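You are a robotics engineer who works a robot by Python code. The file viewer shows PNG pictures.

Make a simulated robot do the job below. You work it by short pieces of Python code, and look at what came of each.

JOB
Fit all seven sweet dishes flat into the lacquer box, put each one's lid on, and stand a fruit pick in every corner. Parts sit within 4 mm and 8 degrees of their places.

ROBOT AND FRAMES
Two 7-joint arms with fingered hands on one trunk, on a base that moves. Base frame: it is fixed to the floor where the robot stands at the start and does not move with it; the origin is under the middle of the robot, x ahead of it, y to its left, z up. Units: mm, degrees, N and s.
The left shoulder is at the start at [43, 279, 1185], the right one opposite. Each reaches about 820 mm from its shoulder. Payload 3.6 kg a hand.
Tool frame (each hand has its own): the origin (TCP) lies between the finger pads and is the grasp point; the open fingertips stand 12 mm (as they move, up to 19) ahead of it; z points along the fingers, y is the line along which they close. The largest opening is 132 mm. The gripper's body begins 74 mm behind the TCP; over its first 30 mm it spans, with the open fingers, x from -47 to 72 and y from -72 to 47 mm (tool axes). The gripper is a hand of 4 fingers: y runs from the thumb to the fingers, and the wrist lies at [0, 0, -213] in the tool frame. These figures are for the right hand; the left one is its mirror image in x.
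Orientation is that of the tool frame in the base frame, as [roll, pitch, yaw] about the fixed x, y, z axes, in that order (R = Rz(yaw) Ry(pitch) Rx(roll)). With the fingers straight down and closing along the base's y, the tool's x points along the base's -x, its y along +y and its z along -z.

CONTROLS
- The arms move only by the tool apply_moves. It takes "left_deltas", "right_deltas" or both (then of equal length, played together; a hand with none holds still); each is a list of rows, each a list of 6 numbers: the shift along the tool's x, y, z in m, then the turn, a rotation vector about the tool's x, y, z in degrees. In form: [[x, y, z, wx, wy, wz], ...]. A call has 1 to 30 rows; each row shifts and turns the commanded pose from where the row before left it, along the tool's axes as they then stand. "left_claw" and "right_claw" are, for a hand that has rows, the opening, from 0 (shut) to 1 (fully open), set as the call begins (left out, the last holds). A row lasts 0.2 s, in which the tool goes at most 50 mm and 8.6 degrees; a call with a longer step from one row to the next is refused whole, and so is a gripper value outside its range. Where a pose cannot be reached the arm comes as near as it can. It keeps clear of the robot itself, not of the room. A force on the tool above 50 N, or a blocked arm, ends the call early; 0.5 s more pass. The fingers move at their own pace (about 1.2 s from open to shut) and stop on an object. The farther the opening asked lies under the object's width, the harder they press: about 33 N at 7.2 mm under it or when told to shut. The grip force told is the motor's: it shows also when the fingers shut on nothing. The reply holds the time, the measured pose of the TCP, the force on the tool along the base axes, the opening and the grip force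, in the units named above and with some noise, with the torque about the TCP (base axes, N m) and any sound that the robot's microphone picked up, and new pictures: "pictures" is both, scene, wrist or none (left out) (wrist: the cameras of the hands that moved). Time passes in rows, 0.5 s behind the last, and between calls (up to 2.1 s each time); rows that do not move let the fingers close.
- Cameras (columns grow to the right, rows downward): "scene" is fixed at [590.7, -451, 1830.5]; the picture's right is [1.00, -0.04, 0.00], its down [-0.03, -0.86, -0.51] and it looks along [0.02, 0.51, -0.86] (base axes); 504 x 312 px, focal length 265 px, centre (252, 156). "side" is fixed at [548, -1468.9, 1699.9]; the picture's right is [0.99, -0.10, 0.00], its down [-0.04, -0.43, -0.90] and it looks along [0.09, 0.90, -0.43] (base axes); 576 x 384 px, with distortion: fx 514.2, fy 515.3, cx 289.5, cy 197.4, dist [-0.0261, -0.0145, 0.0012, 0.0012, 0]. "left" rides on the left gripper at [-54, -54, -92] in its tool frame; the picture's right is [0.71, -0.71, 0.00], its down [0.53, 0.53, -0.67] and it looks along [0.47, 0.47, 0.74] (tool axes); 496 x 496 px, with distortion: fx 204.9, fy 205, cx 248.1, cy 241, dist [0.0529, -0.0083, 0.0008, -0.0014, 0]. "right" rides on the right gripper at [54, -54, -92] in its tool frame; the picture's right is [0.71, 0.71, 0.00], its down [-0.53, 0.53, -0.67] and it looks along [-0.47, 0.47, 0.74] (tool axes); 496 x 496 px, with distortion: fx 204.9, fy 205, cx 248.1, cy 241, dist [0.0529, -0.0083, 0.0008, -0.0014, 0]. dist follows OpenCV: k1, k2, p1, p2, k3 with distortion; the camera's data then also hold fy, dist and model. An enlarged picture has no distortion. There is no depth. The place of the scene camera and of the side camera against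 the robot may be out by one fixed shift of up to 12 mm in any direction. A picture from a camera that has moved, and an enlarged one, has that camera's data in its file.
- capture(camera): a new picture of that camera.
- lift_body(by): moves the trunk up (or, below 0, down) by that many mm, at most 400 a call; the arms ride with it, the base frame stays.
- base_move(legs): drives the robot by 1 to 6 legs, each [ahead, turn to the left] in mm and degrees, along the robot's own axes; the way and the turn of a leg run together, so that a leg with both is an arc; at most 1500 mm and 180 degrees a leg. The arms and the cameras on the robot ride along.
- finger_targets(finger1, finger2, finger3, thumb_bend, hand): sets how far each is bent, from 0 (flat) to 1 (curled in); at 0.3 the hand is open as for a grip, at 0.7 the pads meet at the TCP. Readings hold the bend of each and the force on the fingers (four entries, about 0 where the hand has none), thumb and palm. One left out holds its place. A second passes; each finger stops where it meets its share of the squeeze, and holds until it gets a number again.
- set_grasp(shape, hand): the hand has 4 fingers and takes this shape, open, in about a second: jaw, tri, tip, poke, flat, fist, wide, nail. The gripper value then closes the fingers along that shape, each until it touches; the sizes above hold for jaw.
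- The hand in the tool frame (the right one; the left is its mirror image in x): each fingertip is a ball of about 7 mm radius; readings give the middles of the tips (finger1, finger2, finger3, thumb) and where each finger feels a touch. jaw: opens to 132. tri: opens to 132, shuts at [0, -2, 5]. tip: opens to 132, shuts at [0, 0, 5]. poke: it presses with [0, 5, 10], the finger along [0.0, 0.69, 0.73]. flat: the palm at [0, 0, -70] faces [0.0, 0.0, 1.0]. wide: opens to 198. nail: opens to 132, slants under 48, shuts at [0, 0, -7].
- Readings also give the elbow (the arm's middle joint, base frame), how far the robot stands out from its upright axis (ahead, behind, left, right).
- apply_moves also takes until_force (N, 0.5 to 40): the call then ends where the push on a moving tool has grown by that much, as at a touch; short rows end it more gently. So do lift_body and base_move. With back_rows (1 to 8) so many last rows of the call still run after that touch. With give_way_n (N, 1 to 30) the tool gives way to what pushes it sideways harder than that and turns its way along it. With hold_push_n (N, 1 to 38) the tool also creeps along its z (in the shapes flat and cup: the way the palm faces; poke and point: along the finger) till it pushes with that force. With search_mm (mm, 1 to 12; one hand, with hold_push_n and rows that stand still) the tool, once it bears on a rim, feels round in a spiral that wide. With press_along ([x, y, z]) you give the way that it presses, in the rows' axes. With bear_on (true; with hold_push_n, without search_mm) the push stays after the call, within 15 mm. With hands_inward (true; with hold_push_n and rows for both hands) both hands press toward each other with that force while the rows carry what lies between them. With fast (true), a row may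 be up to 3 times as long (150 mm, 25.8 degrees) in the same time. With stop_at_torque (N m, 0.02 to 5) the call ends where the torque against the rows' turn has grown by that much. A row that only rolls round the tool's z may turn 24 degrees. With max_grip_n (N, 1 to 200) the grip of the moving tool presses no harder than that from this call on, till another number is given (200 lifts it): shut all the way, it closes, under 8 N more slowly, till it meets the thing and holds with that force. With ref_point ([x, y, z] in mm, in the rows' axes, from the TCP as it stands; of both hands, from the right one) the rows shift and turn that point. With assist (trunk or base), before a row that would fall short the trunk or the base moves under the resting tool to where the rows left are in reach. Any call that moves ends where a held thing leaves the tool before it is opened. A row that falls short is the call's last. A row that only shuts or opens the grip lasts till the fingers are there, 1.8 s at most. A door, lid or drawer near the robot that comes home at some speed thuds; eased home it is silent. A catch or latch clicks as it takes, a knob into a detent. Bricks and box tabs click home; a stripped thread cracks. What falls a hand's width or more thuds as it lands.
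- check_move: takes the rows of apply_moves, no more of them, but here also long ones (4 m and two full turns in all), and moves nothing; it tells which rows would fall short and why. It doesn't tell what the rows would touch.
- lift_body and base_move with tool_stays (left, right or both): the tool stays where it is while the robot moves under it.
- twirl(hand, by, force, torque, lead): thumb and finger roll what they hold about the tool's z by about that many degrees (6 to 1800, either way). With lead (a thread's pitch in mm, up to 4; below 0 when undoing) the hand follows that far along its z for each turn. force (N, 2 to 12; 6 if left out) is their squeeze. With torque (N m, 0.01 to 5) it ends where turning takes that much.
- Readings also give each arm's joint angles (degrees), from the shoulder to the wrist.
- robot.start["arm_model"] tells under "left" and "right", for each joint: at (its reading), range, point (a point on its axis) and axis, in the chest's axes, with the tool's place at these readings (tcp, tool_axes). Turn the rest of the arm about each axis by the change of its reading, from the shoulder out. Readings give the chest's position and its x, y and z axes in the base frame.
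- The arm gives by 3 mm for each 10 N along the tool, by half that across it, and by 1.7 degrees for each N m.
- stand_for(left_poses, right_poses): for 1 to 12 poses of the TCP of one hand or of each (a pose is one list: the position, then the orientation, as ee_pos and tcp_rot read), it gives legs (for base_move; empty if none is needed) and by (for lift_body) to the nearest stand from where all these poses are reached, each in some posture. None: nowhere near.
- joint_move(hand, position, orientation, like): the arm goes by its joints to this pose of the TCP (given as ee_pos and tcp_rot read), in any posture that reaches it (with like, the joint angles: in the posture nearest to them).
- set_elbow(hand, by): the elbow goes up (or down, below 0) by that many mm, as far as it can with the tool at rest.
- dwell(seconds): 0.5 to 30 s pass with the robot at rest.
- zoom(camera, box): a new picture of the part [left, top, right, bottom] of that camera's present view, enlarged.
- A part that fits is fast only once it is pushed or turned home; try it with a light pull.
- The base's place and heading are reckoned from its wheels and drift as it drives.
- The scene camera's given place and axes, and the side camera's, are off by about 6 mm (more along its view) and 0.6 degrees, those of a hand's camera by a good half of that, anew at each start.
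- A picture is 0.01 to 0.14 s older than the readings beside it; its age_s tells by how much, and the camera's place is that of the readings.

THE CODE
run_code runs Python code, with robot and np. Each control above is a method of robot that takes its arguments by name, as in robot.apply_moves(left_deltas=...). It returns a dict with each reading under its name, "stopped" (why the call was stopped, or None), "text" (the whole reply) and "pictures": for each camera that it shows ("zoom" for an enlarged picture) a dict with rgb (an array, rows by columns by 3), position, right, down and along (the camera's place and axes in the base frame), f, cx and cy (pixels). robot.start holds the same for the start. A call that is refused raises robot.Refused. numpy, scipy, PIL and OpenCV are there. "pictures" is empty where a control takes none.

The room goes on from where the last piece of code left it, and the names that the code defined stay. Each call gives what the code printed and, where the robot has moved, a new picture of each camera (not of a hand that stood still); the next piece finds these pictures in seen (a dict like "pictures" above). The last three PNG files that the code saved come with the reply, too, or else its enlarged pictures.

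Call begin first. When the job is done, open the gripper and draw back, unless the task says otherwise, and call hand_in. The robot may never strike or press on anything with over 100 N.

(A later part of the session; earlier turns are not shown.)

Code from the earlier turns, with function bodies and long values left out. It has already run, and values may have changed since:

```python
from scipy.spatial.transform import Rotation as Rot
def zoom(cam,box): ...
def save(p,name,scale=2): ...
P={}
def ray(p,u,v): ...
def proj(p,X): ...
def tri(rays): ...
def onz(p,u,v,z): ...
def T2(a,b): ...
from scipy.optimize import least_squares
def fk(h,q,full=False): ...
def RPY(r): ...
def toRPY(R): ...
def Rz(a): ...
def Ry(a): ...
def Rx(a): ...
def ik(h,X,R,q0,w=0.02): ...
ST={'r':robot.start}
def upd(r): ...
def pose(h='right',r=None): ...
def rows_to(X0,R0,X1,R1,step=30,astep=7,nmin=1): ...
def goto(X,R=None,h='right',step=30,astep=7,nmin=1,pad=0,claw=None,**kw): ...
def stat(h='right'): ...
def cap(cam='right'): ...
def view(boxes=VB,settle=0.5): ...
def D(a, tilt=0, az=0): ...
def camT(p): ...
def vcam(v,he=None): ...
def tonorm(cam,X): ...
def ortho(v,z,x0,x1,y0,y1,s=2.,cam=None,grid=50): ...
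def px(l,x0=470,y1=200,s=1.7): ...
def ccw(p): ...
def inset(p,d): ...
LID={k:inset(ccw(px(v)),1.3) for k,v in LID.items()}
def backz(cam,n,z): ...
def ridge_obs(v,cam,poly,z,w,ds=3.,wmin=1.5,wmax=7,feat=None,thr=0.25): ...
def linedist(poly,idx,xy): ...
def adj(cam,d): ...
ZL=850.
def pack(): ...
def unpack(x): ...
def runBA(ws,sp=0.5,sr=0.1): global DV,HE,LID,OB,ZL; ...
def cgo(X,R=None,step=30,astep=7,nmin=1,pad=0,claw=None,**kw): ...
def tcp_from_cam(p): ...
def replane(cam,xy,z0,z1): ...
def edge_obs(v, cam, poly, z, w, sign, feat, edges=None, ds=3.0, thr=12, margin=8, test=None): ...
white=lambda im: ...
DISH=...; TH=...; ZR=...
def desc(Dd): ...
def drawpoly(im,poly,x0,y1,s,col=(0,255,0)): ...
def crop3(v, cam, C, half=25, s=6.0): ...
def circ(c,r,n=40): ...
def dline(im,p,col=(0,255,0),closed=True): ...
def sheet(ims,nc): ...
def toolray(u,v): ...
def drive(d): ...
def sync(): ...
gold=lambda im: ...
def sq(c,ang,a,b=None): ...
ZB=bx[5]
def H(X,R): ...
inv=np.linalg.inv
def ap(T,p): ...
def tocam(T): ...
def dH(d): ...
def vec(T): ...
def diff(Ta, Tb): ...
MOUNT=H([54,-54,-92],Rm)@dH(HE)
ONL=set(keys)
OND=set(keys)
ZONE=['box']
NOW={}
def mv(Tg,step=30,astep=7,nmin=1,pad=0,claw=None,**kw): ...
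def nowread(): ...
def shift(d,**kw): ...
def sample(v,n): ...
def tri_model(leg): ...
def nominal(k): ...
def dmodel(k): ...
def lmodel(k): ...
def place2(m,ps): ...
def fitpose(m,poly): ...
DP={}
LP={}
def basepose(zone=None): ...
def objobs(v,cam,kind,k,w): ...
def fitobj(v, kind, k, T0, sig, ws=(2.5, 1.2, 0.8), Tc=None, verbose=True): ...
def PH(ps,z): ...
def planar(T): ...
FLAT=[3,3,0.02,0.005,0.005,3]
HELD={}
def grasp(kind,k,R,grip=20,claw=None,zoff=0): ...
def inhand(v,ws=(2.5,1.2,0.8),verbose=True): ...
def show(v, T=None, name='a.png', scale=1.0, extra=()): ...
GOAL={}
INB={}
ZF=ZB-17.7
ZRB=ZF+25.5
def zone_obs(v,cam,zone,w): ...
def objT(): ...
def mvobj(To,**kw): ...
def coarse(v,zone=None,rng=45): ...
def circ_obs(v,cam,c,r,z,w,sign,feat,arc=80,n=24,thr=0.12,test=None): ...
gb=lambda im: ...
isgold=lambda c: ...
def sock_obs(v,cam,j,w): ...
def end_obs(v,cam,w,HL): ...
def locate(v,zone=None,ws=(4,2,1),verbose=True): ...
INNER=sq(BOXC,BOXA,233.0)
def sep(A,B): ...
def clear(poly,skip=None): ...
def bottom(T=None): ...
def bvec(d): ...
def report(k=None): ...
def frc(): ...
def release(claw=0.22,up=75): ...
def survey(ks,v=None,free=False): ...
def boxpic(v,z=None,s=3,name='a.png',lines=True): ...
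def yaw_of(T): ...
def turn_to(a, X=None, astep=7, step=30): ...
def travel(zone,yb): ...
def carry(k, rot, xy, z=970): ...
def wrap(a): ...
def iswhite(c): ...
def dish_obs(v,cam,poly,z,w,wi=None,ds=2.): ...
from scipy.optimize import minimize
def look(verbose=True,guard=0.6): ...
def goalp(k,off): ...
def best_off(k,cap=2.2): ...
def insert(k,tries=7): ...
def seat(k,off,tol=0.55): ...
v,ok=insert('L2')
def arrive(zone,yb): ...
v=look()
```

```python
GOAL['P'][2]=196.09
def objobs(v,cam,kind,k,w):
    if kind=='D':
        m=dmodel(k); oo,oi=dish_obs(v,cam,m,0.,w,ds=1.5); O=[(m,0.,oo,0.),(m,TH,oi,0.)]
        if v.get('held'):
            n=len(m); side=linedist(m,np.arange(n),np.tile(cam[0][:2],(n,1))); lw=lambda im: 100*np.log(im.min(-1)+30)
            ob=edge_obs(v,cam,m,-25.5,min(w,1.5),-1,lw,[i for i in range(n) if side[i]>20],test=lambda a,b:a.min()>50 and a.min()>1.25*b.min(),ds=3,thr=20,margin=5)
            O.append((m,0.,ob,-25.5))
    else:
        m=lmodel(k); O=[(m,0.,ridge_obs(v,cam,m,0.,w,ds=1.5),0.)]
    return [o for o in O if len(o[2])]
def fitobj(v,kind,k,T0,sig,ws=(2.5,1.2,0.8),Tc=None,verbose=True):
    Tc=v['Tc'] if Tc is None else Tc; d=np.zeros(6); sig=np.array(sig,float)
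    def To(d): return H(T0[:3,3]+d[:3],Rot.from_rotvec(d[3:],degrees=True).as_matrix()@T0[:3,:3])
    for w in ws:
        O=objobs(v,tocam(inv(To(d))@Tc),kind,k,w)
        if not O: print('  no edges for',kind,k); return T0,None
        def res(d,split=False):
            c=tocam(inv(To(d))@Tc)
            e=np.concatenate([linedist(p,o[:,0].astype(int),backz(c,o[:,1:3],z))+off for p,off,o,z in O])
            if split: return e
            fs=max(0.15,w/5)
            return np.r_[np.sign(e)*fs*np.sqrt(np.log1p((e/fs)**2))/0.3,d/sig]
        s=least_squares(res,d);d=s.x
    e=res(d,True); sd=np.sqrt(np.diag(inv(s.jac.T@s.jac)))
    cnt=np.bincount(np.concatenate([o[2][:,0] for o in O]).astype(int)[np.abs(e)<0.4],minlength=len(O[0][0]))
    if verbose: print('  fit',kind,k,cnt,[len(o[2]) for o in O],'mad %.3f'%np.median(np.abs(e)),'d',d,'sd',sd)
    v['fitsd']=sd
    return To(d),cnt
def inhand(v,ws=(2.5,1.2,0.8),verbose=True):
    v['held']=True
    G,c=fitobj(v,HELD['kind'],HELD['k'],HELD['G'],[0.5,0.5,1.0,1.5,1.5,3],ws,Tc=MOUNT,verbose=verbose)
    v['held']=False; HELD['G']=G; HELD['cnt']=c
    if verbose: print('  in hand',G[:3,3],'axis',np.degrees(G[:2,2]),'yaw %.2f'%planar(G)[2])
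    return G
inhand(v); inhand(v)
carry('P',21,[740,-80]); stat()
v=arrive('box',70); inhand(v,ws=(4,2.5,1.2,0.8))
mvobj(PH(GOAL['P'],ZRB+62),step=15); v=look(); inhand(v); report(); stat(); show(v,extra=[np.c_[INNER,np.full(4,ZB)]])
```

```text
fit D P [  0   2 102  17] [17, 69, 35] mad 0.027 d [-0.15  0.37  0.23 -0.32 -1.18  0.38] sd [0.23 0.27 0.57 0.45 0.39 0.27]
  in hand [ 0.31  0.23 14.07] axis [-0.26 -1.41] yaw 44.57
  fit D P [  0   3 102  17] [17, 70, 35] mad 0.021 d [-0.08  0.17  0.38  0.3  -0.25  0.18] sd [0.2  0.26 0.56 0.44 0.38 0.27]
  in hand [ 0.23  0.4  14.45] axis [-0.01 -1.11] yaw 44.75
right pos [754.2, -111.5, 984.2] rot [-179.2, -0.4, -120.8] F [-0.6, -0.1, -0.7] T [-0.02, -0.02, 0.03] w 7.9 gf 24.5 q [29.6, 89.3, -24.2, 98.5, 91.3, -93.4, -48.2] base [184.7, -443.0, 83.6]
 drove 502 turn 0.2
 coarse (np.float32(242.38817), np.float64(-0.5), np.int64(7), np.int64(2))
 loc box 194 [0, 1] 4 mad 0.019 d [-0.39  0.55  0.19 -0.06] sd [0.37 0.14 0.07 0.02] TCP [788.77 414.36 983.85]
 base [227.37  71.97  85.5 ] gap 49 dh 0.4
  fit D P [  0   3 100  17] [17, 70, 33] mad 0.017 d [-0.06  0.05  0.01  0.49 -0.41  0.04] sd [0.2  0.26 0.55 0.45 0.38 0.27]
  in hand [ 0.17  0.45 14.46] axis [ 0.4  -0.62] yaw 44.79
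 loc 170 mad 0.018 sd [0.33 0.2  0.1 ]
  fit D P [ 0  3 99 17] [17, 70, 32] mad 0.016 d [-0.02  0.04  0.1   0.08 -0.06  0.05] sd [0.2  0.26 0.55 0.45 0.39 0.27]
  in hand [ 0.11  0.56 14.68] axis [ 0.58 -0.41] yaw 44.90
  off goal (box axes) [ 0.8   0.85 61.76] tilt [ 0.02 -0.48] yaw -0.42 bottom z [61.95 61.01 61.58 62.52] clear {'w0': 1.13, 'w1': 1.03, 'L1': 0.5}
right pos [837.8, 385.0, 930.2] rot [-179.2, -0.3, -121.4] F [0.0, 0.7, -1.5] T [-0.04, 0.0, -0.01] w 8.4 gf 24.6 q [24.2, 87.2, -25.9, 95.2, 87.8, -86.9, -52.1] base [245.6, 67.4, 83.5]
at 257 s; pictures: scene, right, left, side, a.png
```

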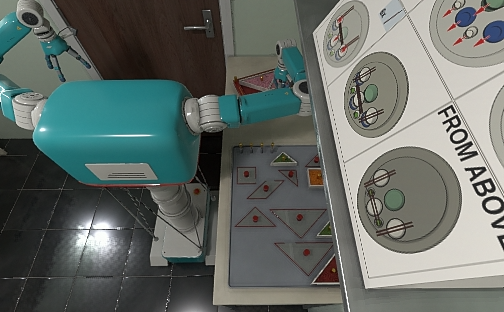

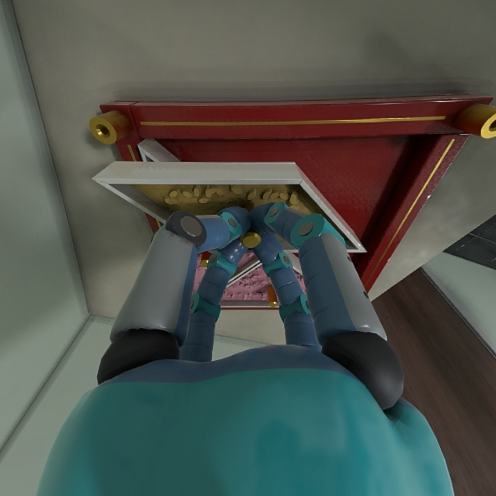

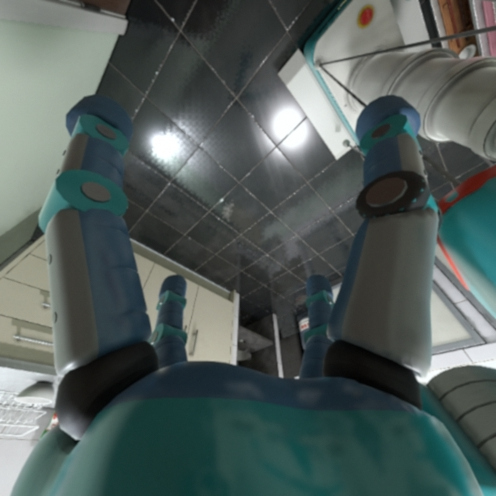

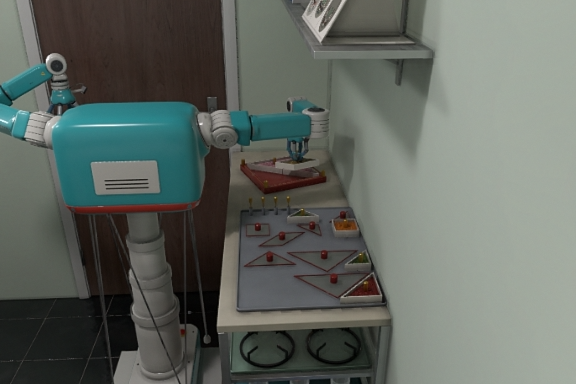

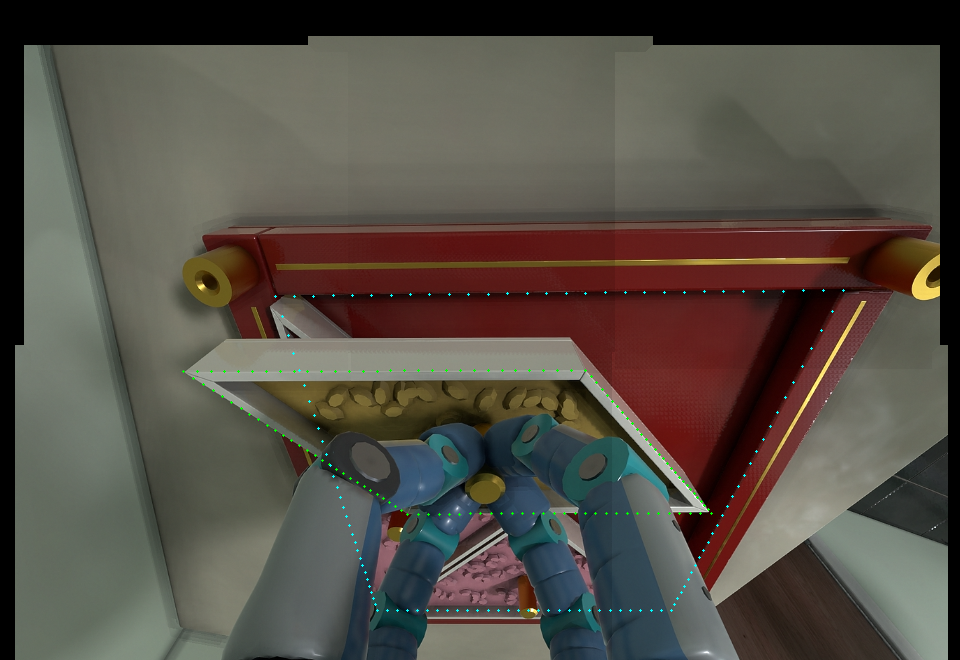

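```python
v,ok=insert('P')
if ok: v=seat('P',[0.9,-0.5],tol=0.7)
show(v,extra=[np.c_[INNER,np.full(4,ZB)]],scale=0.7)
```

```text
best offset [-1.88  1.17  0.  ] {'w0': 2.13, 'w1': 3.7, 'L1': 2.19}
 loc 168 mad 0.020 sd [0.3  0.16 0.08]
  off goal (box axes) [-3.18  2.4  29.4 ] tilt [-0.15 -0.22] yaw 0.02 bottom z [29.39 29.04 29.42 29.77] clear {'w0': 3.25, 'w1': 4.92, 'L1': 2.22}
  off goal (box axes) [-2.71  1.49  2.26] tilt [ 0.25 -0.16] yaw 0.12 bottom z [2.47 2.03 2.05 2.49] clear {'w0': 2.48, 'w1': 4.38, 'L1': 2.25}
  F [-0.05 -0.35 -0.71]
  off goal (box axes) [0.65 0.19 1.81] tilt [0.48 0.49] yaw 0.19 bottom z [1.94 2.61 1.69 1.02] clear {'w0': 1.33, 'w1': 1.23, 'L1': 0.74}
  F [ 0.11  0.09 -1.4 ]
  off goal (box axes) [ 0.75 -0.91  3.35] tilt [ 0.97 -2.54] yaw -1.11 bottom z [ 4.87 -0.55  1.89  7.3 ] clear {'w0': -1.53, 'w1': 0.53, 'L1': 1.01}
  F [-0.38  0.07 -1.25]
  off goal (box axes) [-0.15 -0.52  1.88] tilt [-0.91  1.47] yaw 1.04 bottom z [ 0.83  4.16  2.95 -0.38] clear {'w0': -0.28, 'w1': 2.24, 'L1': 1.41}
  F [ 0.01  0.11 -0.77]
STOPPED: stopped in row 3 (right hand): the force on the tool changed by as much as was asked; the commanded pose now lies on the row's line, as far along as the tool got
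  off goal (box axes) [ 1.56 -0.44  1.25] tilt [-0.76  1.43] yaw 1.01 bottom z [ 0.3   3.48  2.21 -0.96] clear {'w0': -0.13, 'w1': 0.51, 'L1': 0.1}
  F [-1.46 -0.71  0.66]
at 268 s; pictures: scene, right, side, a.png
```

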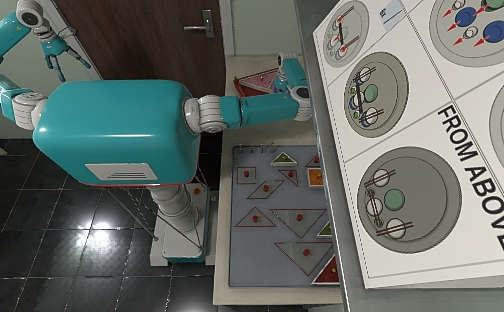

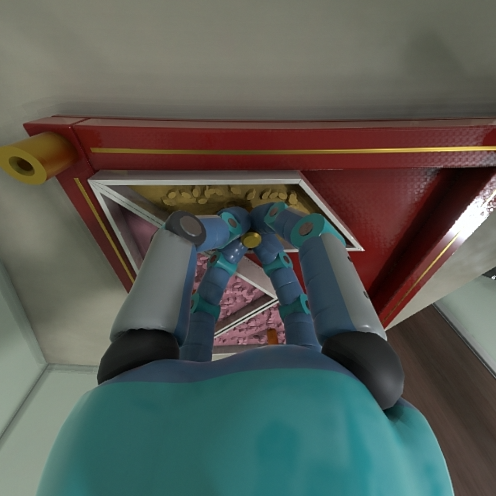

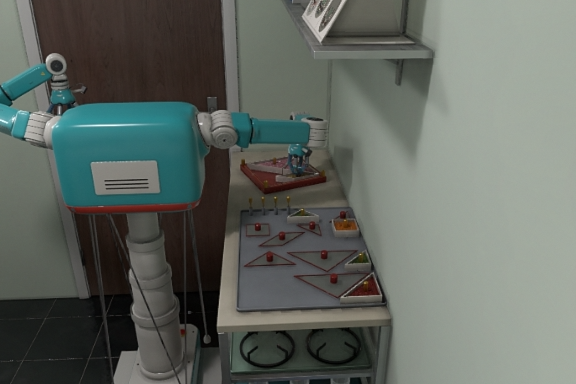

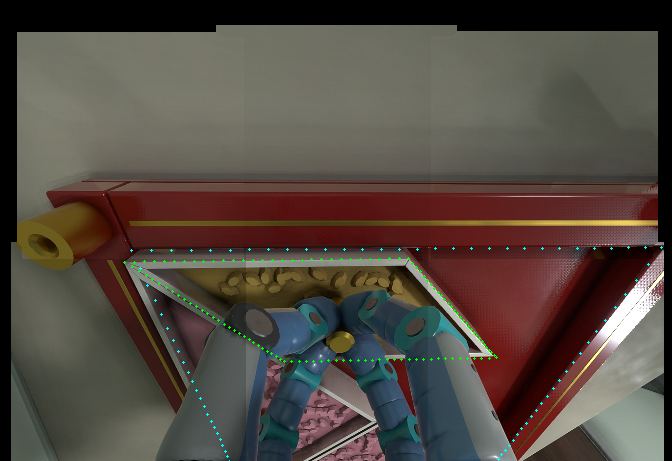

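```python
def inhand(v,ws=(2.5,1.2,0.8),verbose=True):
    low=ZONE[0]=='box' and objT()[2,3]<ZRB+27
    v['held']=not low
    sig=[0.3,0.3,0.3,0.3,0.3,1.5] if low else [0.5,0.5,1.0,1.5,1.5,3]
    G,c=fitobj(v,HELD['kind'],HELD['k'],HELD['G'],sig,ws,Tc=MOUNT,verbose=verbose)
    v['held']=False; HELD['G']=G; HELD['cnt']=c
    if verbose: print('  in hand',G[:3,3],'axis',np.degrees(G[:2,2]),'yaw %.2f'%planar(G)[2])
    return G
print(diff(v['T'],H(v['T'][:3,3],D(yaw_of(v['T'])))))
Gp=HELD['G'].copy()
zax=np.array([np.radians(.58),np.radians(-.41),-1]);zax/=np.linalg.norm(zax); xax=np.array([np.cos(np.radians(44.9)),np.sin(np.radians(44.9)),0]); xax-=zax*(xax@zax); xax/=np.linalg.norm(xax)
HELD['G']=H([0.11,0.56,14.68],np.c_[xax,np.cross(zax,xax),zax]); inhand(v); report()
mvobj(PH(goalp('P',[0.8,-0.4]),ZRB+1.5),step=2); v=look(False); report()
r=shift([0,0,-6],step=1,until_force=2.5); v=look(False); report(); print(frc())
k=release(); turn_to(20,[760,470,990]); v=survey(['L1','L2','P']); boxpic(v,s=2)
```

```text
[ 0.    0.    0.   -2.38  2.4  -0.03]
  fit D P [ 0  3 67 12] [12, 70] mad 0.025 d [-0.23 -0.53 -0.42  0.47 -0.33 -0.29] sd [0.16 0.14 0.23 0.26 0.28 0.15]
  in hand [-0.12  0.03 14.26] axis [0.91 0.05] yaw 44.61
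  off goal (box axes) [ 1.76 -0.59  1.27] tilt [-1.58  1.95] yaw 1.41 bottom z [-0.34  4.3   2.93 -1.7 ] clear {'w0': -0.76, 'w1': 0.47, 'L1': -0.02}
  off goal (box axes) [1.   0.04 0.76] tilt [-0.11  0.41] yaw -0.04 bottom z [0.56 1.4  0.97 0.13] clear {'w0': 0.94, 'w1': 1.03, 'L1': 1.14}
STOPPED: stopped in row 3 (right hand): the force on the tool changed by as much as was asked; the commanded pose now lies on the row's line, as far along as the tool got
  off goal (box axes) [-0.31 -0.12  0.57] tilt [0.   0.38] yaw -0.37 bottom z [ 0.44  1.17  0.7  -0.03] clear {'w0': 0.34, 'w1': 2.49, 'L1': 2.16}
[ 0.01  0.23 -0.05]
 loc box 201 [1, 2, 3] 3 mad 0.021 d [-0.25  1.21  0.29 -0.07] sd [0.21 0.15 0.07 0.02] TCP [761.18 470.44 989.05]
   L1 [98 44 39] off [ 0.74 -0.06  0.04] rot [-0.   -0.    0.06] {'w0': 1.8, 'w1': -0.01, 'w2': 1.85, 'L2': 2.08, 'P': 2.12}
   L2 [26 37 98] off [0.41 0.96 0.03] rot [ 0.    0.   -0.03] {'w1': 1.39, 'w2': -0.18, 'w3': 2.25, 'L1': 2.18}
   P [70 44 70 47] off [0.14 0.35 0.05] rot [ 0.   -0.   -0.54] {'w0': 0.5, 'w1': 1.96, 'L1': 1.47}
at 277 s; pictures: scene, right, side, a.png
```

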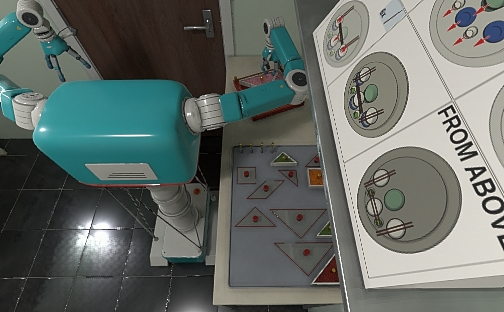

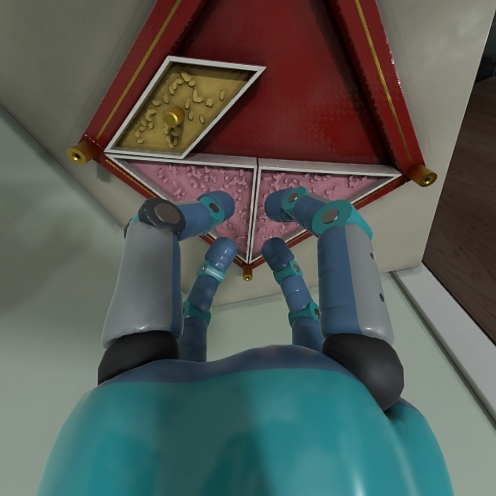

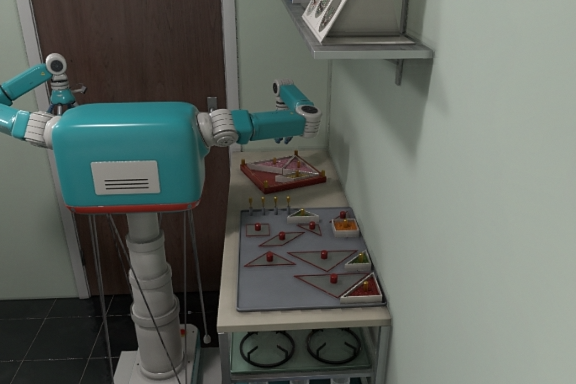

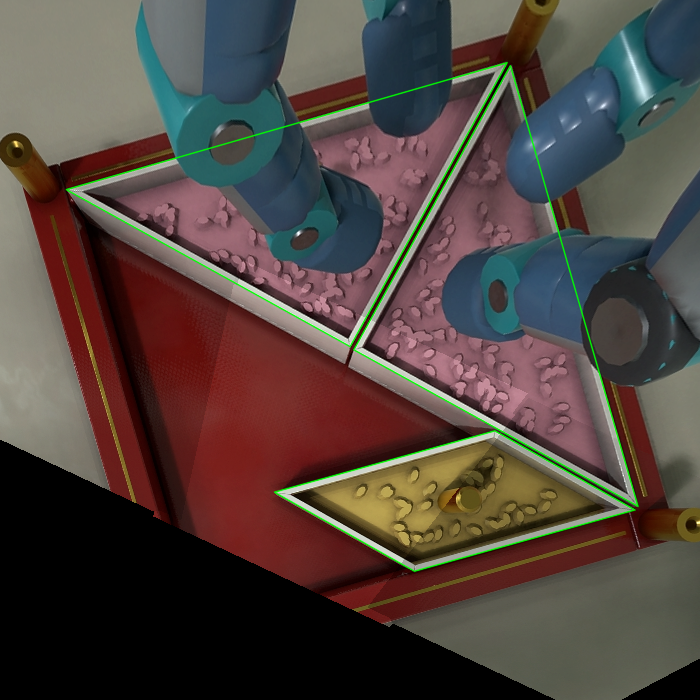

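```python
WN=np.array([np.cos(np.radians(-4.9)),np.sin(np.radians(-4.9))])
def walldist(p): return (np.array([921.,-230])-np.asarray(p)[...,:2])@WN
def handclear(T,w=27):
    r=w/2+7; out={}
    for nm,rr,z,rad in [('tip',r,5,8),('dip',0.75*r+16,-11,9),('knuckle',0.45*r+35,-35,10)]:
        P3=np.array([[rr,0,z],[-rr,0,z],[0,rr,z],[0,-rr,z]]); out[nm]=walldist(ap(T,P3)).min()-rad
    for nm,rad,z in [('palm',50,-72),('wrist',60,-170)]: out[nm]=walldist(ap(T,circ([0,0,z],rad))).min()
    out['cam']=walldist(ap(T,[[54,-54,-92]]))[0]-22
    return {k:round(float(x),1) for k,x in out.items()}
for k,t in [('M',13),('Q',14),('S2',21)]:
    R=D(-49.9,t,-4.9); print(k,walldist(DP[k]),handclear(H(np.r_[DP[k][:2],864]-5*R[:,2],R)))
R=D(-49.9,19,-4.9);print('lidS2',walldist(LP['S2']),handclear(H(np.r_[LP['S2'][:2],845]-5*R[:,2],R),36))
turn_to(-20,[720,420,1000])
v=arrive('tray',-670)
R=D(-49.9,13,-4.9)
mv(H([800,-368,940],R)); v=look(); stat(); print(ST['r']['right_elbow'])
mv(H(np.r_[DP['M'][:2],910]-5*R[:,2],R),step=8,until_force=4); v=look(); stat(); print(ST['r']['right_elbow'],handclear(NOW['T']))
c=proj(P['sd'],[872,-335,980])[0]; save(zoom('side',[c[0]-70,c[1]-70,c[0]+70,c[1]+60]),'a.png',1.5)
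```

```text
M 47.19695461714116 {'tip': 25.1, 'dip': 20.2, 'knuckle': 15.7, 'palm': 15.8, 'wrist': 28.1, 'cam': 121.4}
Q 44.55829507283978 {'tip': 22.5, 'dip': 17.9, 'knuckle': 13.9, 'palm': 14.7, 'wrist': 28.7, 'cam': 120.1}
S2 32.33924592750518 {'tip': 10.8, 'dip': 8.4, 'knuckle': 7.5, 'palm': 13.3, 'wrist': 39.0, 'cam': 116.4}
lidS2 38.01930616225552 {'tip': 13.3, 'dip': 11.0, 'knuckle': 10.1, 'palm': 15.8, 'wrist': 38.3, 'cam': 119.8}
 drove -745 turn -0.2
 coarse (np.float32(555.53253), np.float64(-0.5), np.int64(6), np.int64(2))
 loc tray 363 [] 0 mad 0.101 d [ 1.55  0.69 -0.67  0.27] sd [0.18 0.08 0.11 0.02] TCP [ 653.1  -319.05  999.95]
 base [ 158.81 -672.13   85.29] gap 54 dh 0.2
 loc 282 mad 0.054 sd [0.14 0.14 0.11]
right pos [806.7, -402.2, 938.8] rot [170.9, 9.2, 126.5] F [0.4, -0.2, -0.5] T [-0.01, -0.07, 0.01] w 28.2 gf 0.0 q [12.1, 95.7, -20.6, 99.7, 81.4, -81.8, 58.6] base [153.3, -675.9, 82.5]
[749.4, -682.9, 1201.1]
 loc 293 mad 0.037 sd [0.13 0.17 0.1 ]
right pos [867.8, -411.1, 915.3] rot [170.8, 9.2, 126.6] F [0.3, 0.6, -0.6] T [0.01, -0.02, 0.0] w 28.2 gf 0.1 q [11.4, 92.7, -22.0, 87.1, 80.3, -78.1, 47.3] base [153.3, -675.9, 82.5]
[752.3, -681.5, 1185.4] {'tip': 25.6, 'dip': 20.7, 'knuckle': 16.2, 'palm': 16.3, 'wrist': 28.7, 'cam': 122.0}
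at 290 s; pictures: scene, right, left, side, a.png
```

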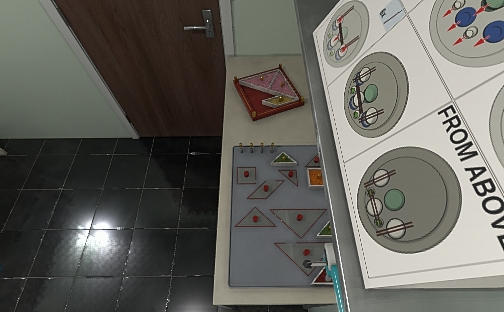

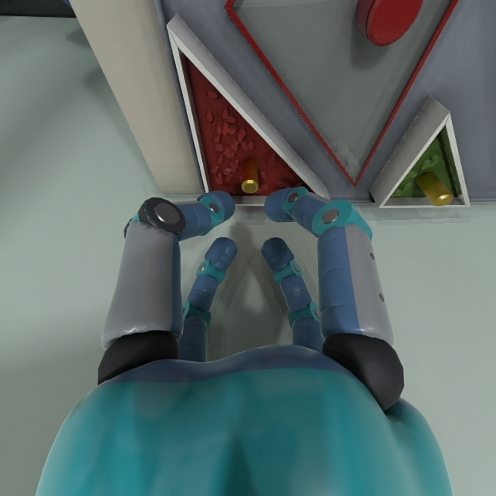

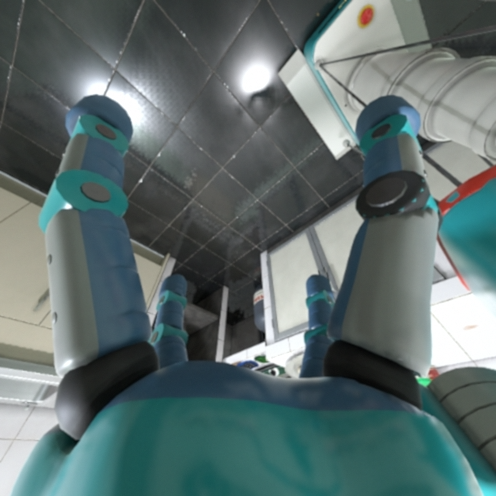

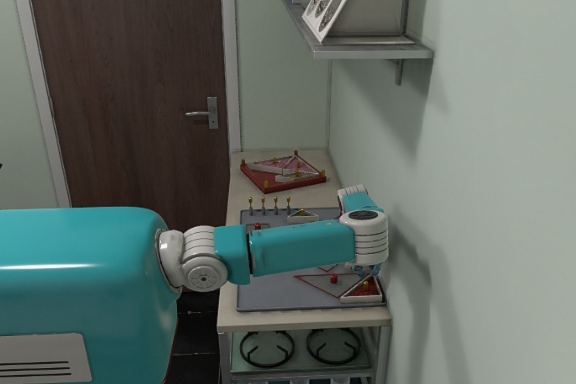

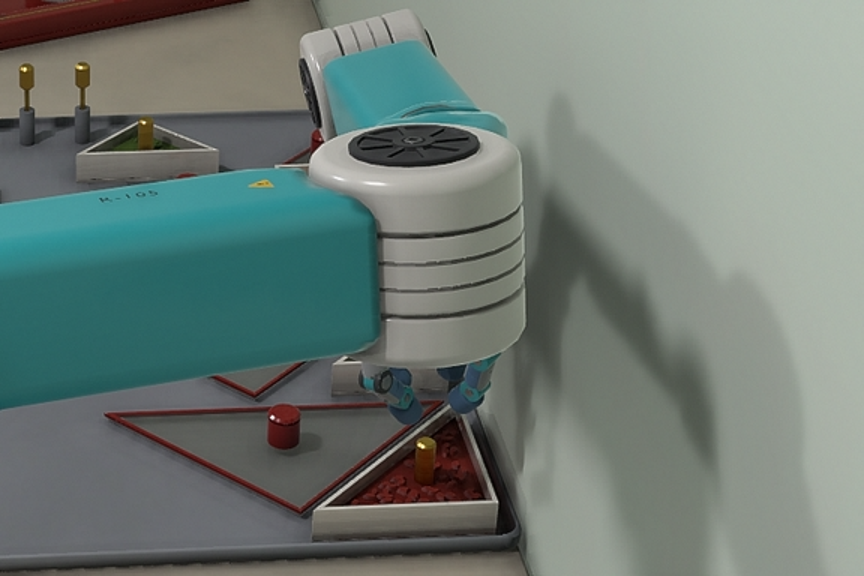

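```python
r=grasp('D','M',D(-49.9,13,-4.9),grip=18,zoff=1)
v=look(); print('closed',diff(objT(),PH(DP['M'],ZR)))
r=shift([-2,0,7],step=3); v=look(); inhand(v); print(frc(),diff(objT(),PH(DP['M'],ZR)))
upd(robot.dwell(seconds=2)); v=look(); print(frc(),diff(objT(),PH(DP['M'],ZR))); show(v,scale=0.7)
```

```text
loc tray 256 [] 0 mad 0.031 d [ 0.17 -0.93 -0.11  0.07] sd [0.11 0.15 0.09 0.02] TCP [ 860.2  -372.6   888.11]
  fit D M [ 0 59 51] [51, 59] mad 0.004 d [0.   0.01 0.   0.   0.   0.03] sd [0.07 0.06 0.02 0.   0.   0.07]
 loc tray 171 [] 0 mad 0.018 d [0.06 0.12 0.48 0.1 ] sd [0.11 0.18 0.11 0.04] TCP [ 860.37 -373.99  868.36]
  fit D M [ 0 41 38] [38, 41] mad 0.004 d [ 0.02  0.03 -0.    0.    0.    0.01] sd [0.09 0.1  0.02 0.   0.   0.11]
  centring error [-0.14  0.63  0.15 -0.21  0.04 -0.28]
right pos [868.1, -409.6, 865.9] rot [170.7, 8.9, 126.9] F [-0.5, -0.4, 0.0] T [-0.01, 0.04, -0.02] w 5.9 gf 17.8 q [11.1, 87.3, -24.5, 84.7, 75.6, -74.6, 47.4] base [153.3, -675.9, 82.5]
  fingers [15.5, 16.9, 15.3, 0.0, 18.8, 0.1] [[9.9, 0.4, 4.8], [0.0, 11.5, 5.5], [-9.7, -0.2, 3.9], [0.1, -6.7, 4.9]]
 loc 112 mad 0.020 sd [0.27 0.23 0.24]
closed [ 0.92  0.27 -0.52  0.08 -0.17  0.46]
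 loc 115 mad 0.029 sd [0.28 0.24 0.25]
  fit D M [ 0 75 38] [38, 40, 35] mad 0.012 d [ 0.01  0.   -0.09 -0.28  0.02 -0.06] sd [0.22 0.22 0.79 0.86 0.25 0.19]
  in hand [ 1.34  0.59 17.48] axis [-7.81  7.12] yaw -179.62
[-0.26  0.12 -0.54] [ 0.6  -0.49  6.37  0.47 -2.41  0.39]
 loc 116 mad 0.024 sd [0.27 0.23 0.25]
[-0.22  0.   -1.17] [ 0.69 -0.41  6.47 -0.44 -2.79  0.36]
at 299 s; pictures: scene, right, side, a.png
```

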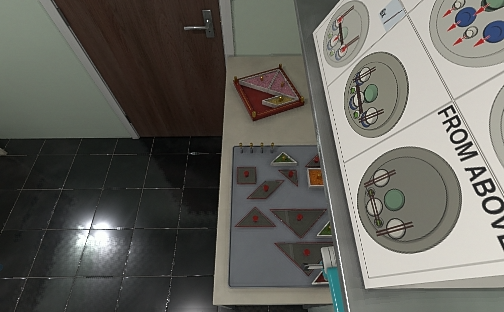

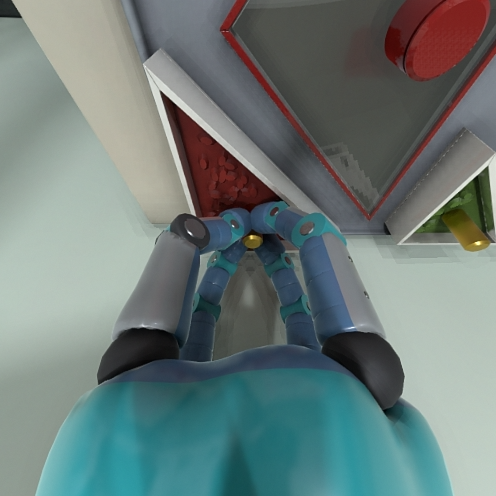

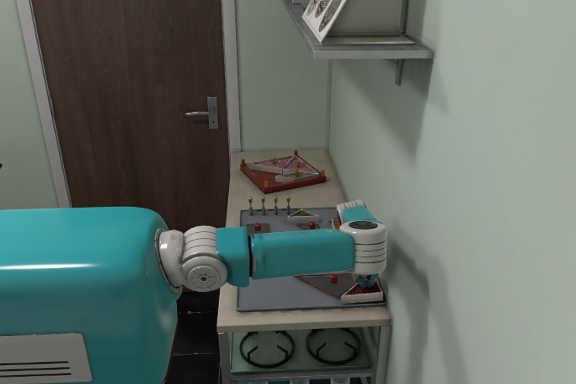

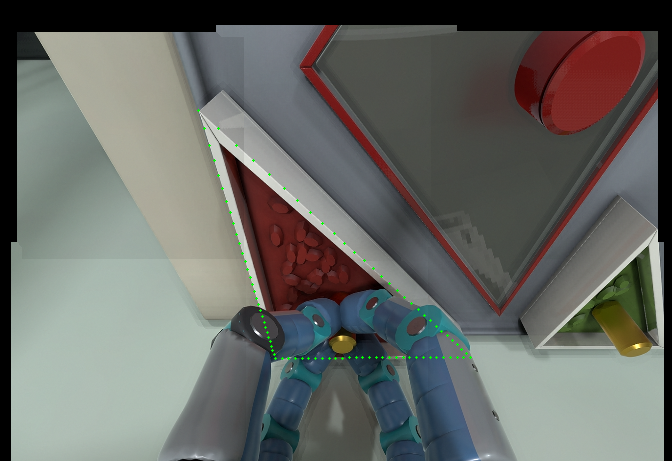

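```python
def restage(xy,lift=38):
    kind,k=HELD['kind'],HELD['k']; z0=ZR if kind=='D' else ZL; a=planar(objT())[2]
    T=objT(); shift([-4,0,z0+lift-T[2,3]],step=8)
    mvobj(PH([*xy,a],z0+lift),step=20); v=look(); print(diff(objT(),PH([*xy,a],z0)))
    mvobj(PH([*xy,a],z0+6),step=6,until_force=3); v=look(); print(diff(objT(),PH([*xy,a],z0)))
    mvobj(PH([*xy,a],z0-4),step=1.5,until_force=2.5); v=look(); print(diff(objT(),PH([*xy,a],z0)),frc())
    ps=planar(objT()); mv(NOW['T'],claw=0.2 if kind=='D' else 0.27,pad=3); HELD.clear(); shift([0,0,25],step=6); shift([0,0,25],step=15)
    v=look(); To,c=fitobj(v,kind,k,PH(ps,z0),FLAT); ps=planar(To)
    if kind=='D': DP[k]=ps; DISH[k]=place2(dmodel(k),ps); OND.add(k)
    else: LP[k]=ps; LID[k]=place2(lmodel(k),ps); ONL.add(k)
    return v
v=restage([660,-335]); print(DP['M'])
# camera over the hypotenuse side sees all three edges
turn_to(-95,[*DP['M'][:2],925]); v=look(); stat()
r=grasp('D','M',D(-95),grip=25)
r=shift([0,0,12],step=4); v=look(); inhand(v); print(frc(),diff(objT(),PH(DP['M'],ZR))); show(v,scale=0.7)
```

```text
loc 166 mad 0.106 sd [0.2  0.21 0.14]
[ 1.92  2.04 35.58 -0.12 -0.42  0.1 ]
 loc 152 mad 0.144 sd [0.28 0.32 0.14]
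[ 1.49 -1.18  6.39 -0.31 -0.21  0.29]
STOPPED: stopped in row 7 (right hand): the force on the tool changed by as much as was asked; the commanded pose now lies on the row's line, as far along as the tool got
 loc 115 mad 0.102 sd [0.21 0.3  0.14]
[-0.1   2.63  0.5   1.48 -0.78 -0.49] [ 0.01 -0.56  0.43]
 loc 158 mad 0.141 sd [0.22 0.21 0.19]
  fit D M [ 0 81 39] [61, 81] mad 0.046 d [-0.78 -1.24  0.    0.    0.   -0.86] sd [0.1  0.07 0.02 0.   0.   0.06]
[ 659.12 -333.61  -50.93]
 loc 300 mad 0.065 sd [0.08 0.2  0.13]
right pos [667.5, -362.8, 925.0] rot [-179.7, 0.1, 82.1] F [0.6, 0.5, -0.3] T [0.03, 0.0, 0.0] w 25.8 gf 0.0 q [20.0, 79.0, -17.0, 109.5, 81.5, -94.2, 118.7] base [153.3, -675.9, 82.5]
 loc tray 215 [] 0 mad 0.123 d [-0.15  0.9  -0.85  0.06] sd [0.14 0.21 0.15 0.02] TCP [ 657.85 -333.19  889.16]
  fit D M [ 0 94 19] [19, 94] mad 0.014 d [-0.31 -0.37  0.    0.    0.   -0.32] sd [0.12 0.09 0.02 0.   0.   0.04]
 loc tray 162 [] 0 mad 0.169 d [-0.74 -0.41 -0.32 -0.06] sd [0.16 0.22 0.16 0.03] TCP [ 659.81 -333.28  866.43]
  fit D M [ 0 94 15] [15, 94] mad 0.015 d [-0.04 -0.17  0.    0.    0.   -0.18] sd [0.14 0.1  0.02 0.   0.   0.04]
  centring error [-1.04 -0.88  1.21  0.21  0.03 -0.32]
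right pos [669.7, -362.6, 867.8] rot [-179.8, -0.3, 82.2] F [-0.7, -0.1, 0.9] T [0.01, 0.04, 0.02] w 7.3 gf 17.2 q [16.7, 74.8, -20.7, 107.3, 75.0, -88.7, 117.2] base [153.3, -675.9, 82.5]
  fingers [14.1, 15.3, 17.0, 0.0, 18.4, 0.1] [[8.6, -0.3, 3.7], [0.1, 8.9, 5.2], [-10.9, 0.2, 6.2], [-0.2, -9.8, 5.6]]
 loc 111 mad 0.024 sd [0.22 0.2  0.35]
  fit D M [ 17 137  15] [32, 86, 51] mad 0.017 d [-0.19 -0.24 -0.05 -0.3   0.25 -0.18] sd [0.2  0.23 0.11 0.29 0.25 0.18]
  in hand [-0.26 -0.24 14.23] axis [-5.11 -1.96] yaw 134.85
[ 0.51 -0.24 -1.24] [-0.38 -0.76 14.6   5.29 -2.25  0.92]
at 324 s; pictures: scene, right, side, a.png
```

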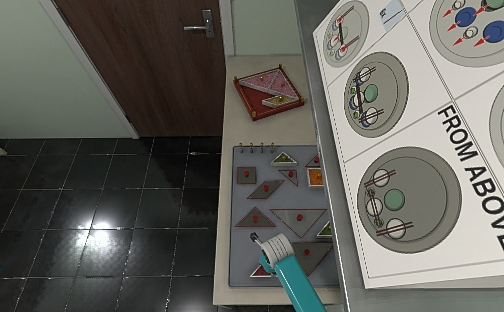

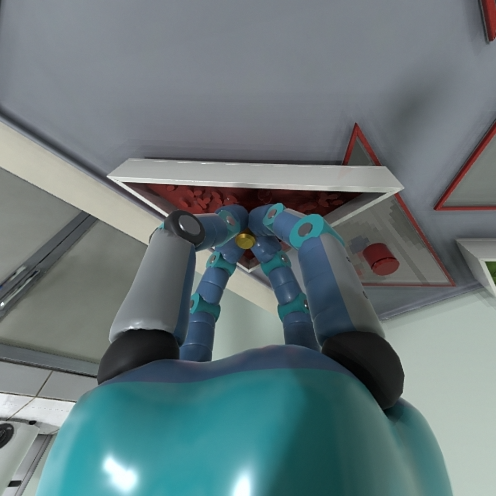

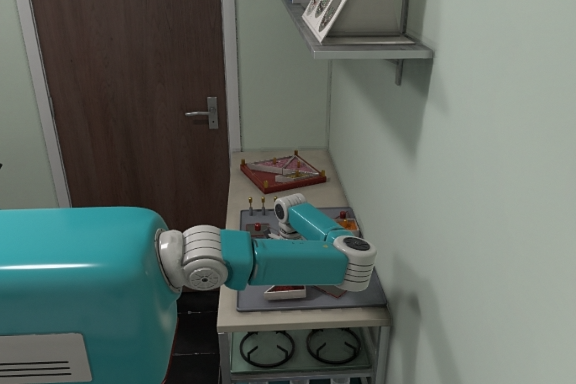

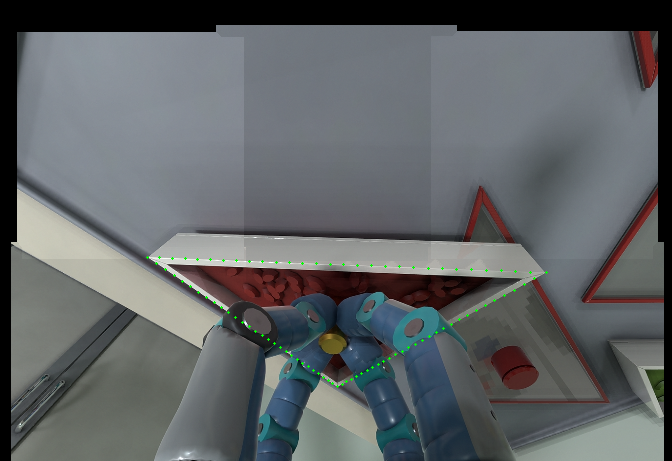

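```python
v=restage([660,-335],lift=14); print(DP['M'])
r=upd(robot.set_elbow(hand='right',by=50)); nowread()
turn_to(85,[*DP['M'][:2],935]); v=look(); stat()
for k in ('L1','L2','M'):
    To,c=fitobj(v,'L',k,PH(LP[k],ZL),FLAT)
r=grasp('D','M',D(85),grip=15)
r=shift([0,0,12],step=4); v=look(); inhand(v); print(frc(),diff(objT(),PH(DP['M'],ZR))); show(v,scale=0.7)
```

```text
loc 81 mad 0.032 sd [0.25 0.21 0.38]
[ 0.55 -0.73 14.07  0.09  0.28  0.55]
 loc 78 mad 0.029 sd [0.26 0.2  0.37]
[-1.19 -0.38  5.76  0.42  0.68 -0.18]
STOPPED: stopped in row 5 (right hand): the force on the tool changed by as much as was asked; the commanded pose now lies on the row's line, as far along as the tool got
 loc 76 mad 0.027 sd [0.29 0.22 0.37]
[-0.34 -0.92  2.68  3.04 -0.87  0.65] [-0.15  0.03  1.11]
 coarse (np.float32(244.09818), np.float64(0.0), np.int64(2), np.int64(-1))
 loc tray 142 [] 0 mad 0.275 d [ 1.98 -0.97 -1.75 -0.01] sd [0.36 0.28 0.41 0.04] TCP [ 661.3  -334.96  915.76]
Traceback (most recent call last):
  File "code45", line 1, in <module>
    v=restage([660,-335],lift=14); print(DP['M'])
  File "code44", line 8, in restage
    v=look(); To,c=fitobj(v,kind,k,PH(ps,z0),FLAT); ps=planar(To)
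  File "code36", line 6, in look
    if v['sd'][:2].max()>guard or v['mad']>0.15: show(v,extra=[np.c_[INNER,np.full(4,ZB)]]); raise RuntimeError('poor fix')
                                                                                             ^^^^^^^^^^^^^^^^^^^^^^^^^^^^^^
RuntimeError: poor fix
at 333 s; pictures: scene, right, side, a.png
```

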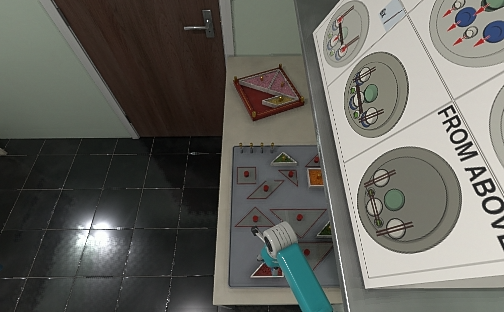

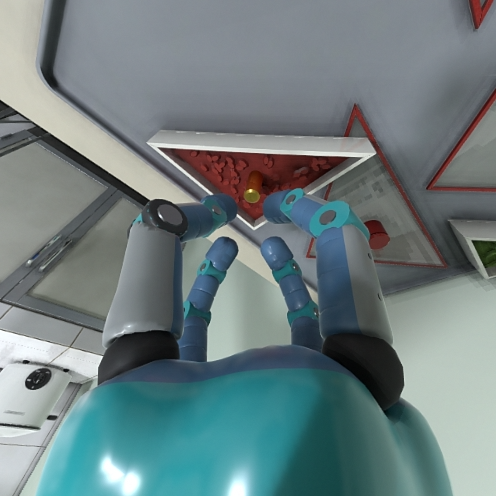

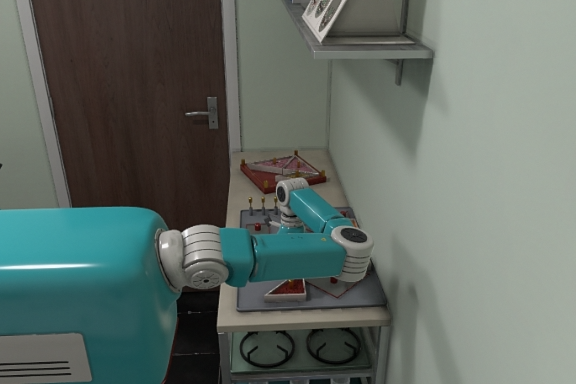

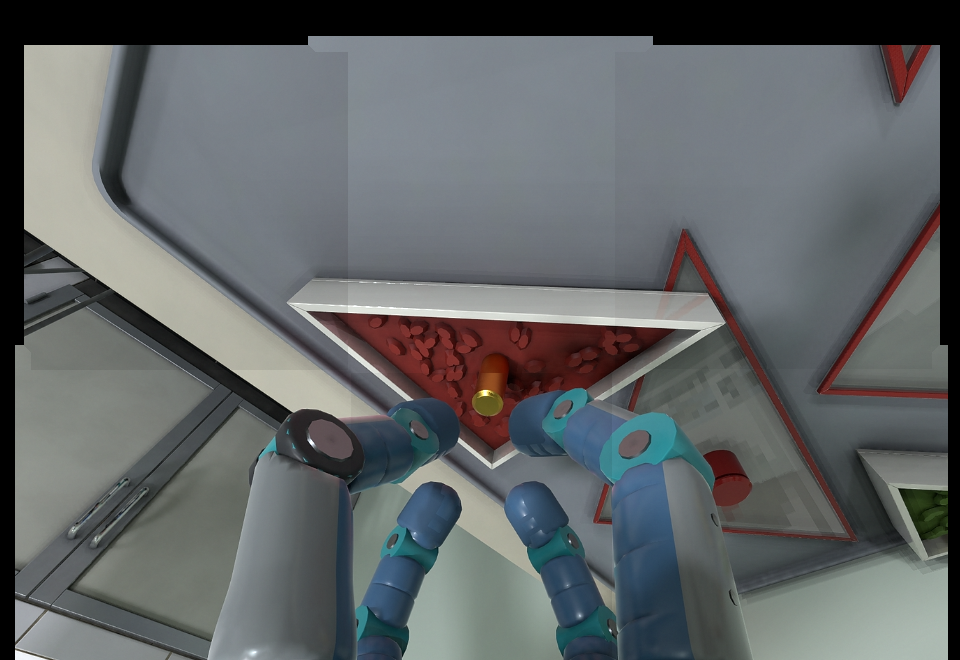

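```python
ONL.discard('L1')
nowread(); shift([0,0,30],step=15)
r=upd(robot.set_elbow(hand='right',by=50)); nowread()
turn_to(85,[659,-335,950]); v=view(); locate(v); stat()
To,c=fitobj(v,'L','L1',PH(LP['L1'],ZL),FLAT,ws=(4,2,1)); print('lid L1 now',planar(To),'was',LP['L1'])
TM,c=fitobj(v,'D','M',H([659,-335,ZR+3],Rx(4)@Ry(-2)@Rz(-50.5)),[3,3,3,3,3,3],ws=(4,2.5,1.2,0.8)); print(TM[:3,3],TM[:3,2],planar(TM))
m=dmodel('M'); show(v,extra=[ap(TM,np.c_[m,np.zeros(3)]),ap(To,np.c_[lmodel('L1'),np.zeros(3)])])
```

```text
loc tray 259 [] 0 mad 0.088 d [-2.08  3.2  -0.09 -0.44] sd [0.17 0.08 0.24 0.02] TCP [ 657.9  -330.62  949.65]
right pos [667.0, -359.6, 949.4] rot [-179.9, 0.3, -98.2] F [0.5, -1.0, -0.8] T [-0.03, 0.01, 0.0] w 26.3 gf 0.0 q [31.1, 88.8, -33.2, 110.3, 89.3, -85.1, -59.7] base [153.3, -675.9, 82.5]
  fit L L1 [ 0 97 74] [172] mad 0.029 d [ 0.54  0.31  0.    0.   -0.   -0.72] sd [0.06 0.04 0.02 0.   0.   0.04]
lid L1 now [ 788.78 -303.95  -95.63] was [ 788.24 -304.25  -94.91]
  fit D M [66 60 66] [61, 132] mad 0.021 d [ 0.55  0.71 -1.15  0.15  1.94  0.62] sd [0.1  0.09 0.73 0.98 0.74 0.08]
[ 659.55 -334.29  853.48] [-0.   -0.07  1.  ] [ 659.55 -334.29  -49.95]
at 342 s; pictures: scene, right, side, a.png
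```

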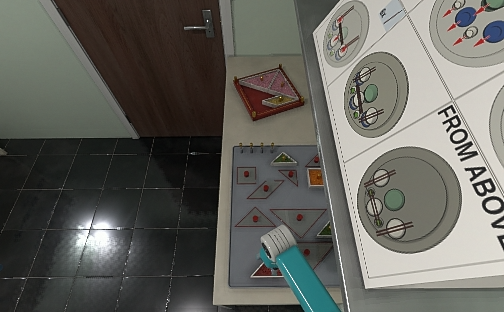

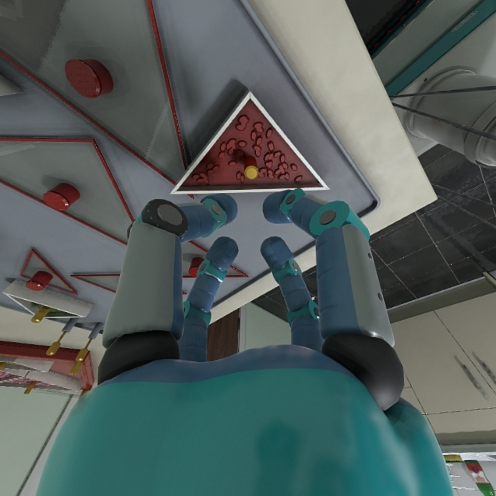

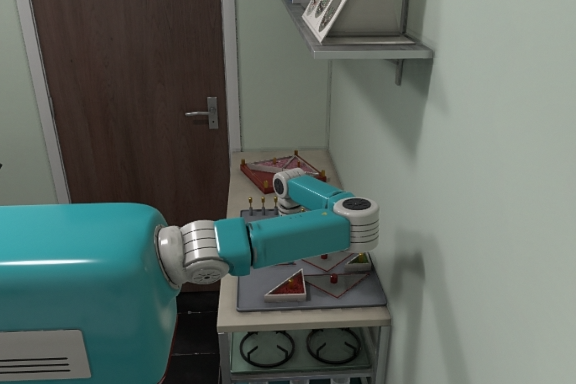

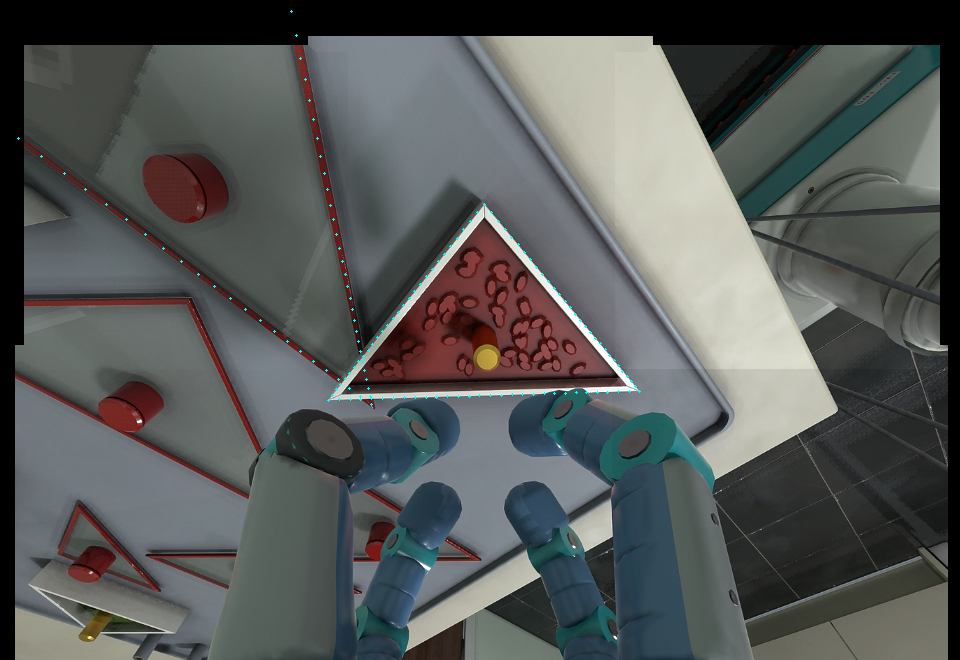

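```python
LP['L1']=planar(To); LID['L1']=place2(lmodel('L1'),LP['L1']); ONL.add('L1')
Gt=H([0,0,16],D(135))
mv(TM@H([0,0,20],np.eye(3))@Gt,step=12); v=view(); locate(v); TM,c=fitobj(v,'D','M',TM,[1.5,1.5,1,1,1,1.5])
mv(TM@Gt,step=6,until_force=5); v=view(); locate(v); TM,c=fitobj(v,'D','M',TM,[1.5,1.5,.5,.5,.5,1.5]); e=diff(TM@Gt,v['T']); print(e)
if np.abs(e[:3]).max()>1: mv(TM@Gt)
r=mv(NOW['T'],claw=0,max_grip_n=18,pad=4); print(r['right_finger forces'],r['right_fingertips'])
HELD.update(kind='D',k='M',G=inv(NOW['T'])@TM); OND.discard('M')
r=shift([0,0,16],step=4); v=look(); inhand(v); print(frc(),diff(objT(),PH(DP['M'],ZR))); show(v,scale=0.7)
```

```text
loc tray 249 [] 0 mad 0.224 d [-1.05  0.22 -1.81  0.14] sd [0.11 0.13 0.21 0.02] TCP [ 660.78 -337.57  889.34]
  fit D M [41  0 38] [79] mad 0.023 d [ 0.48 -0.1  -0.04 -0.18 -0.15  0.17] sd [0.18 0.27 0.98 0.84 0.88 0.21]
 loc tray 128 [] 0 mad 0.058 d [ 1.9  -2.19 -1.5   0.05] sd [0.16 0.17 0.25 0.03] TCP [ 659.93 -336.33  869.8 ]
  fit D M [30  0 25] [55] mad 0.024 d [ 0.23 -0.47 -0.02 -0.05 -0.05  0.13] sd [0.12 0.18 0.5  0.49 0.49 0.22]
[ 0.27  0.37 -0.4   0.13  0.1   0.2 ]
[14.8, 17.6, 18.0, 0.0, 16.7, 0.0] [[9.2, 0.3, 4.4], [0.1, 10.3, 5.1], [-11.4, 0.2, 4.5], [0.6, -9.5, 5.3]]
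 coarse (np.float32(341.4524), np.float64(0.0), np.int64(0), np.int64(0))
 loc tray 235 [] 0 mad 0.213 d [ 0.12  0.01 -0.09 -0.04] sd [0.11 0.13 0.18 0.02] TCP [ 660.7  -335.26  885.76]
Traceback (most recent call last):
  File "code47", line 8, in <module>
    r=shift([0,0,16],step=4); v=look(); inhand(v); print(frc(),diff(objT(),PH(DP['M'],ZR))); show(v,scale=0.7)
                                ~~~~^^
  File "code36", line 6, in look
    if v['sd'][:2].max()>guard or v['mad']>0.15: show(v,extra=[np.c_[INNER,np.full(4,ZB)]]); raise RuntimeError('poor fix')
                                                                                             ^^^^^^^^^^^^^^^^^^^^^^^^^^^^^^
RuntimeError: poor fix
at 349 s; pictures: scene, right, side, a.png
```

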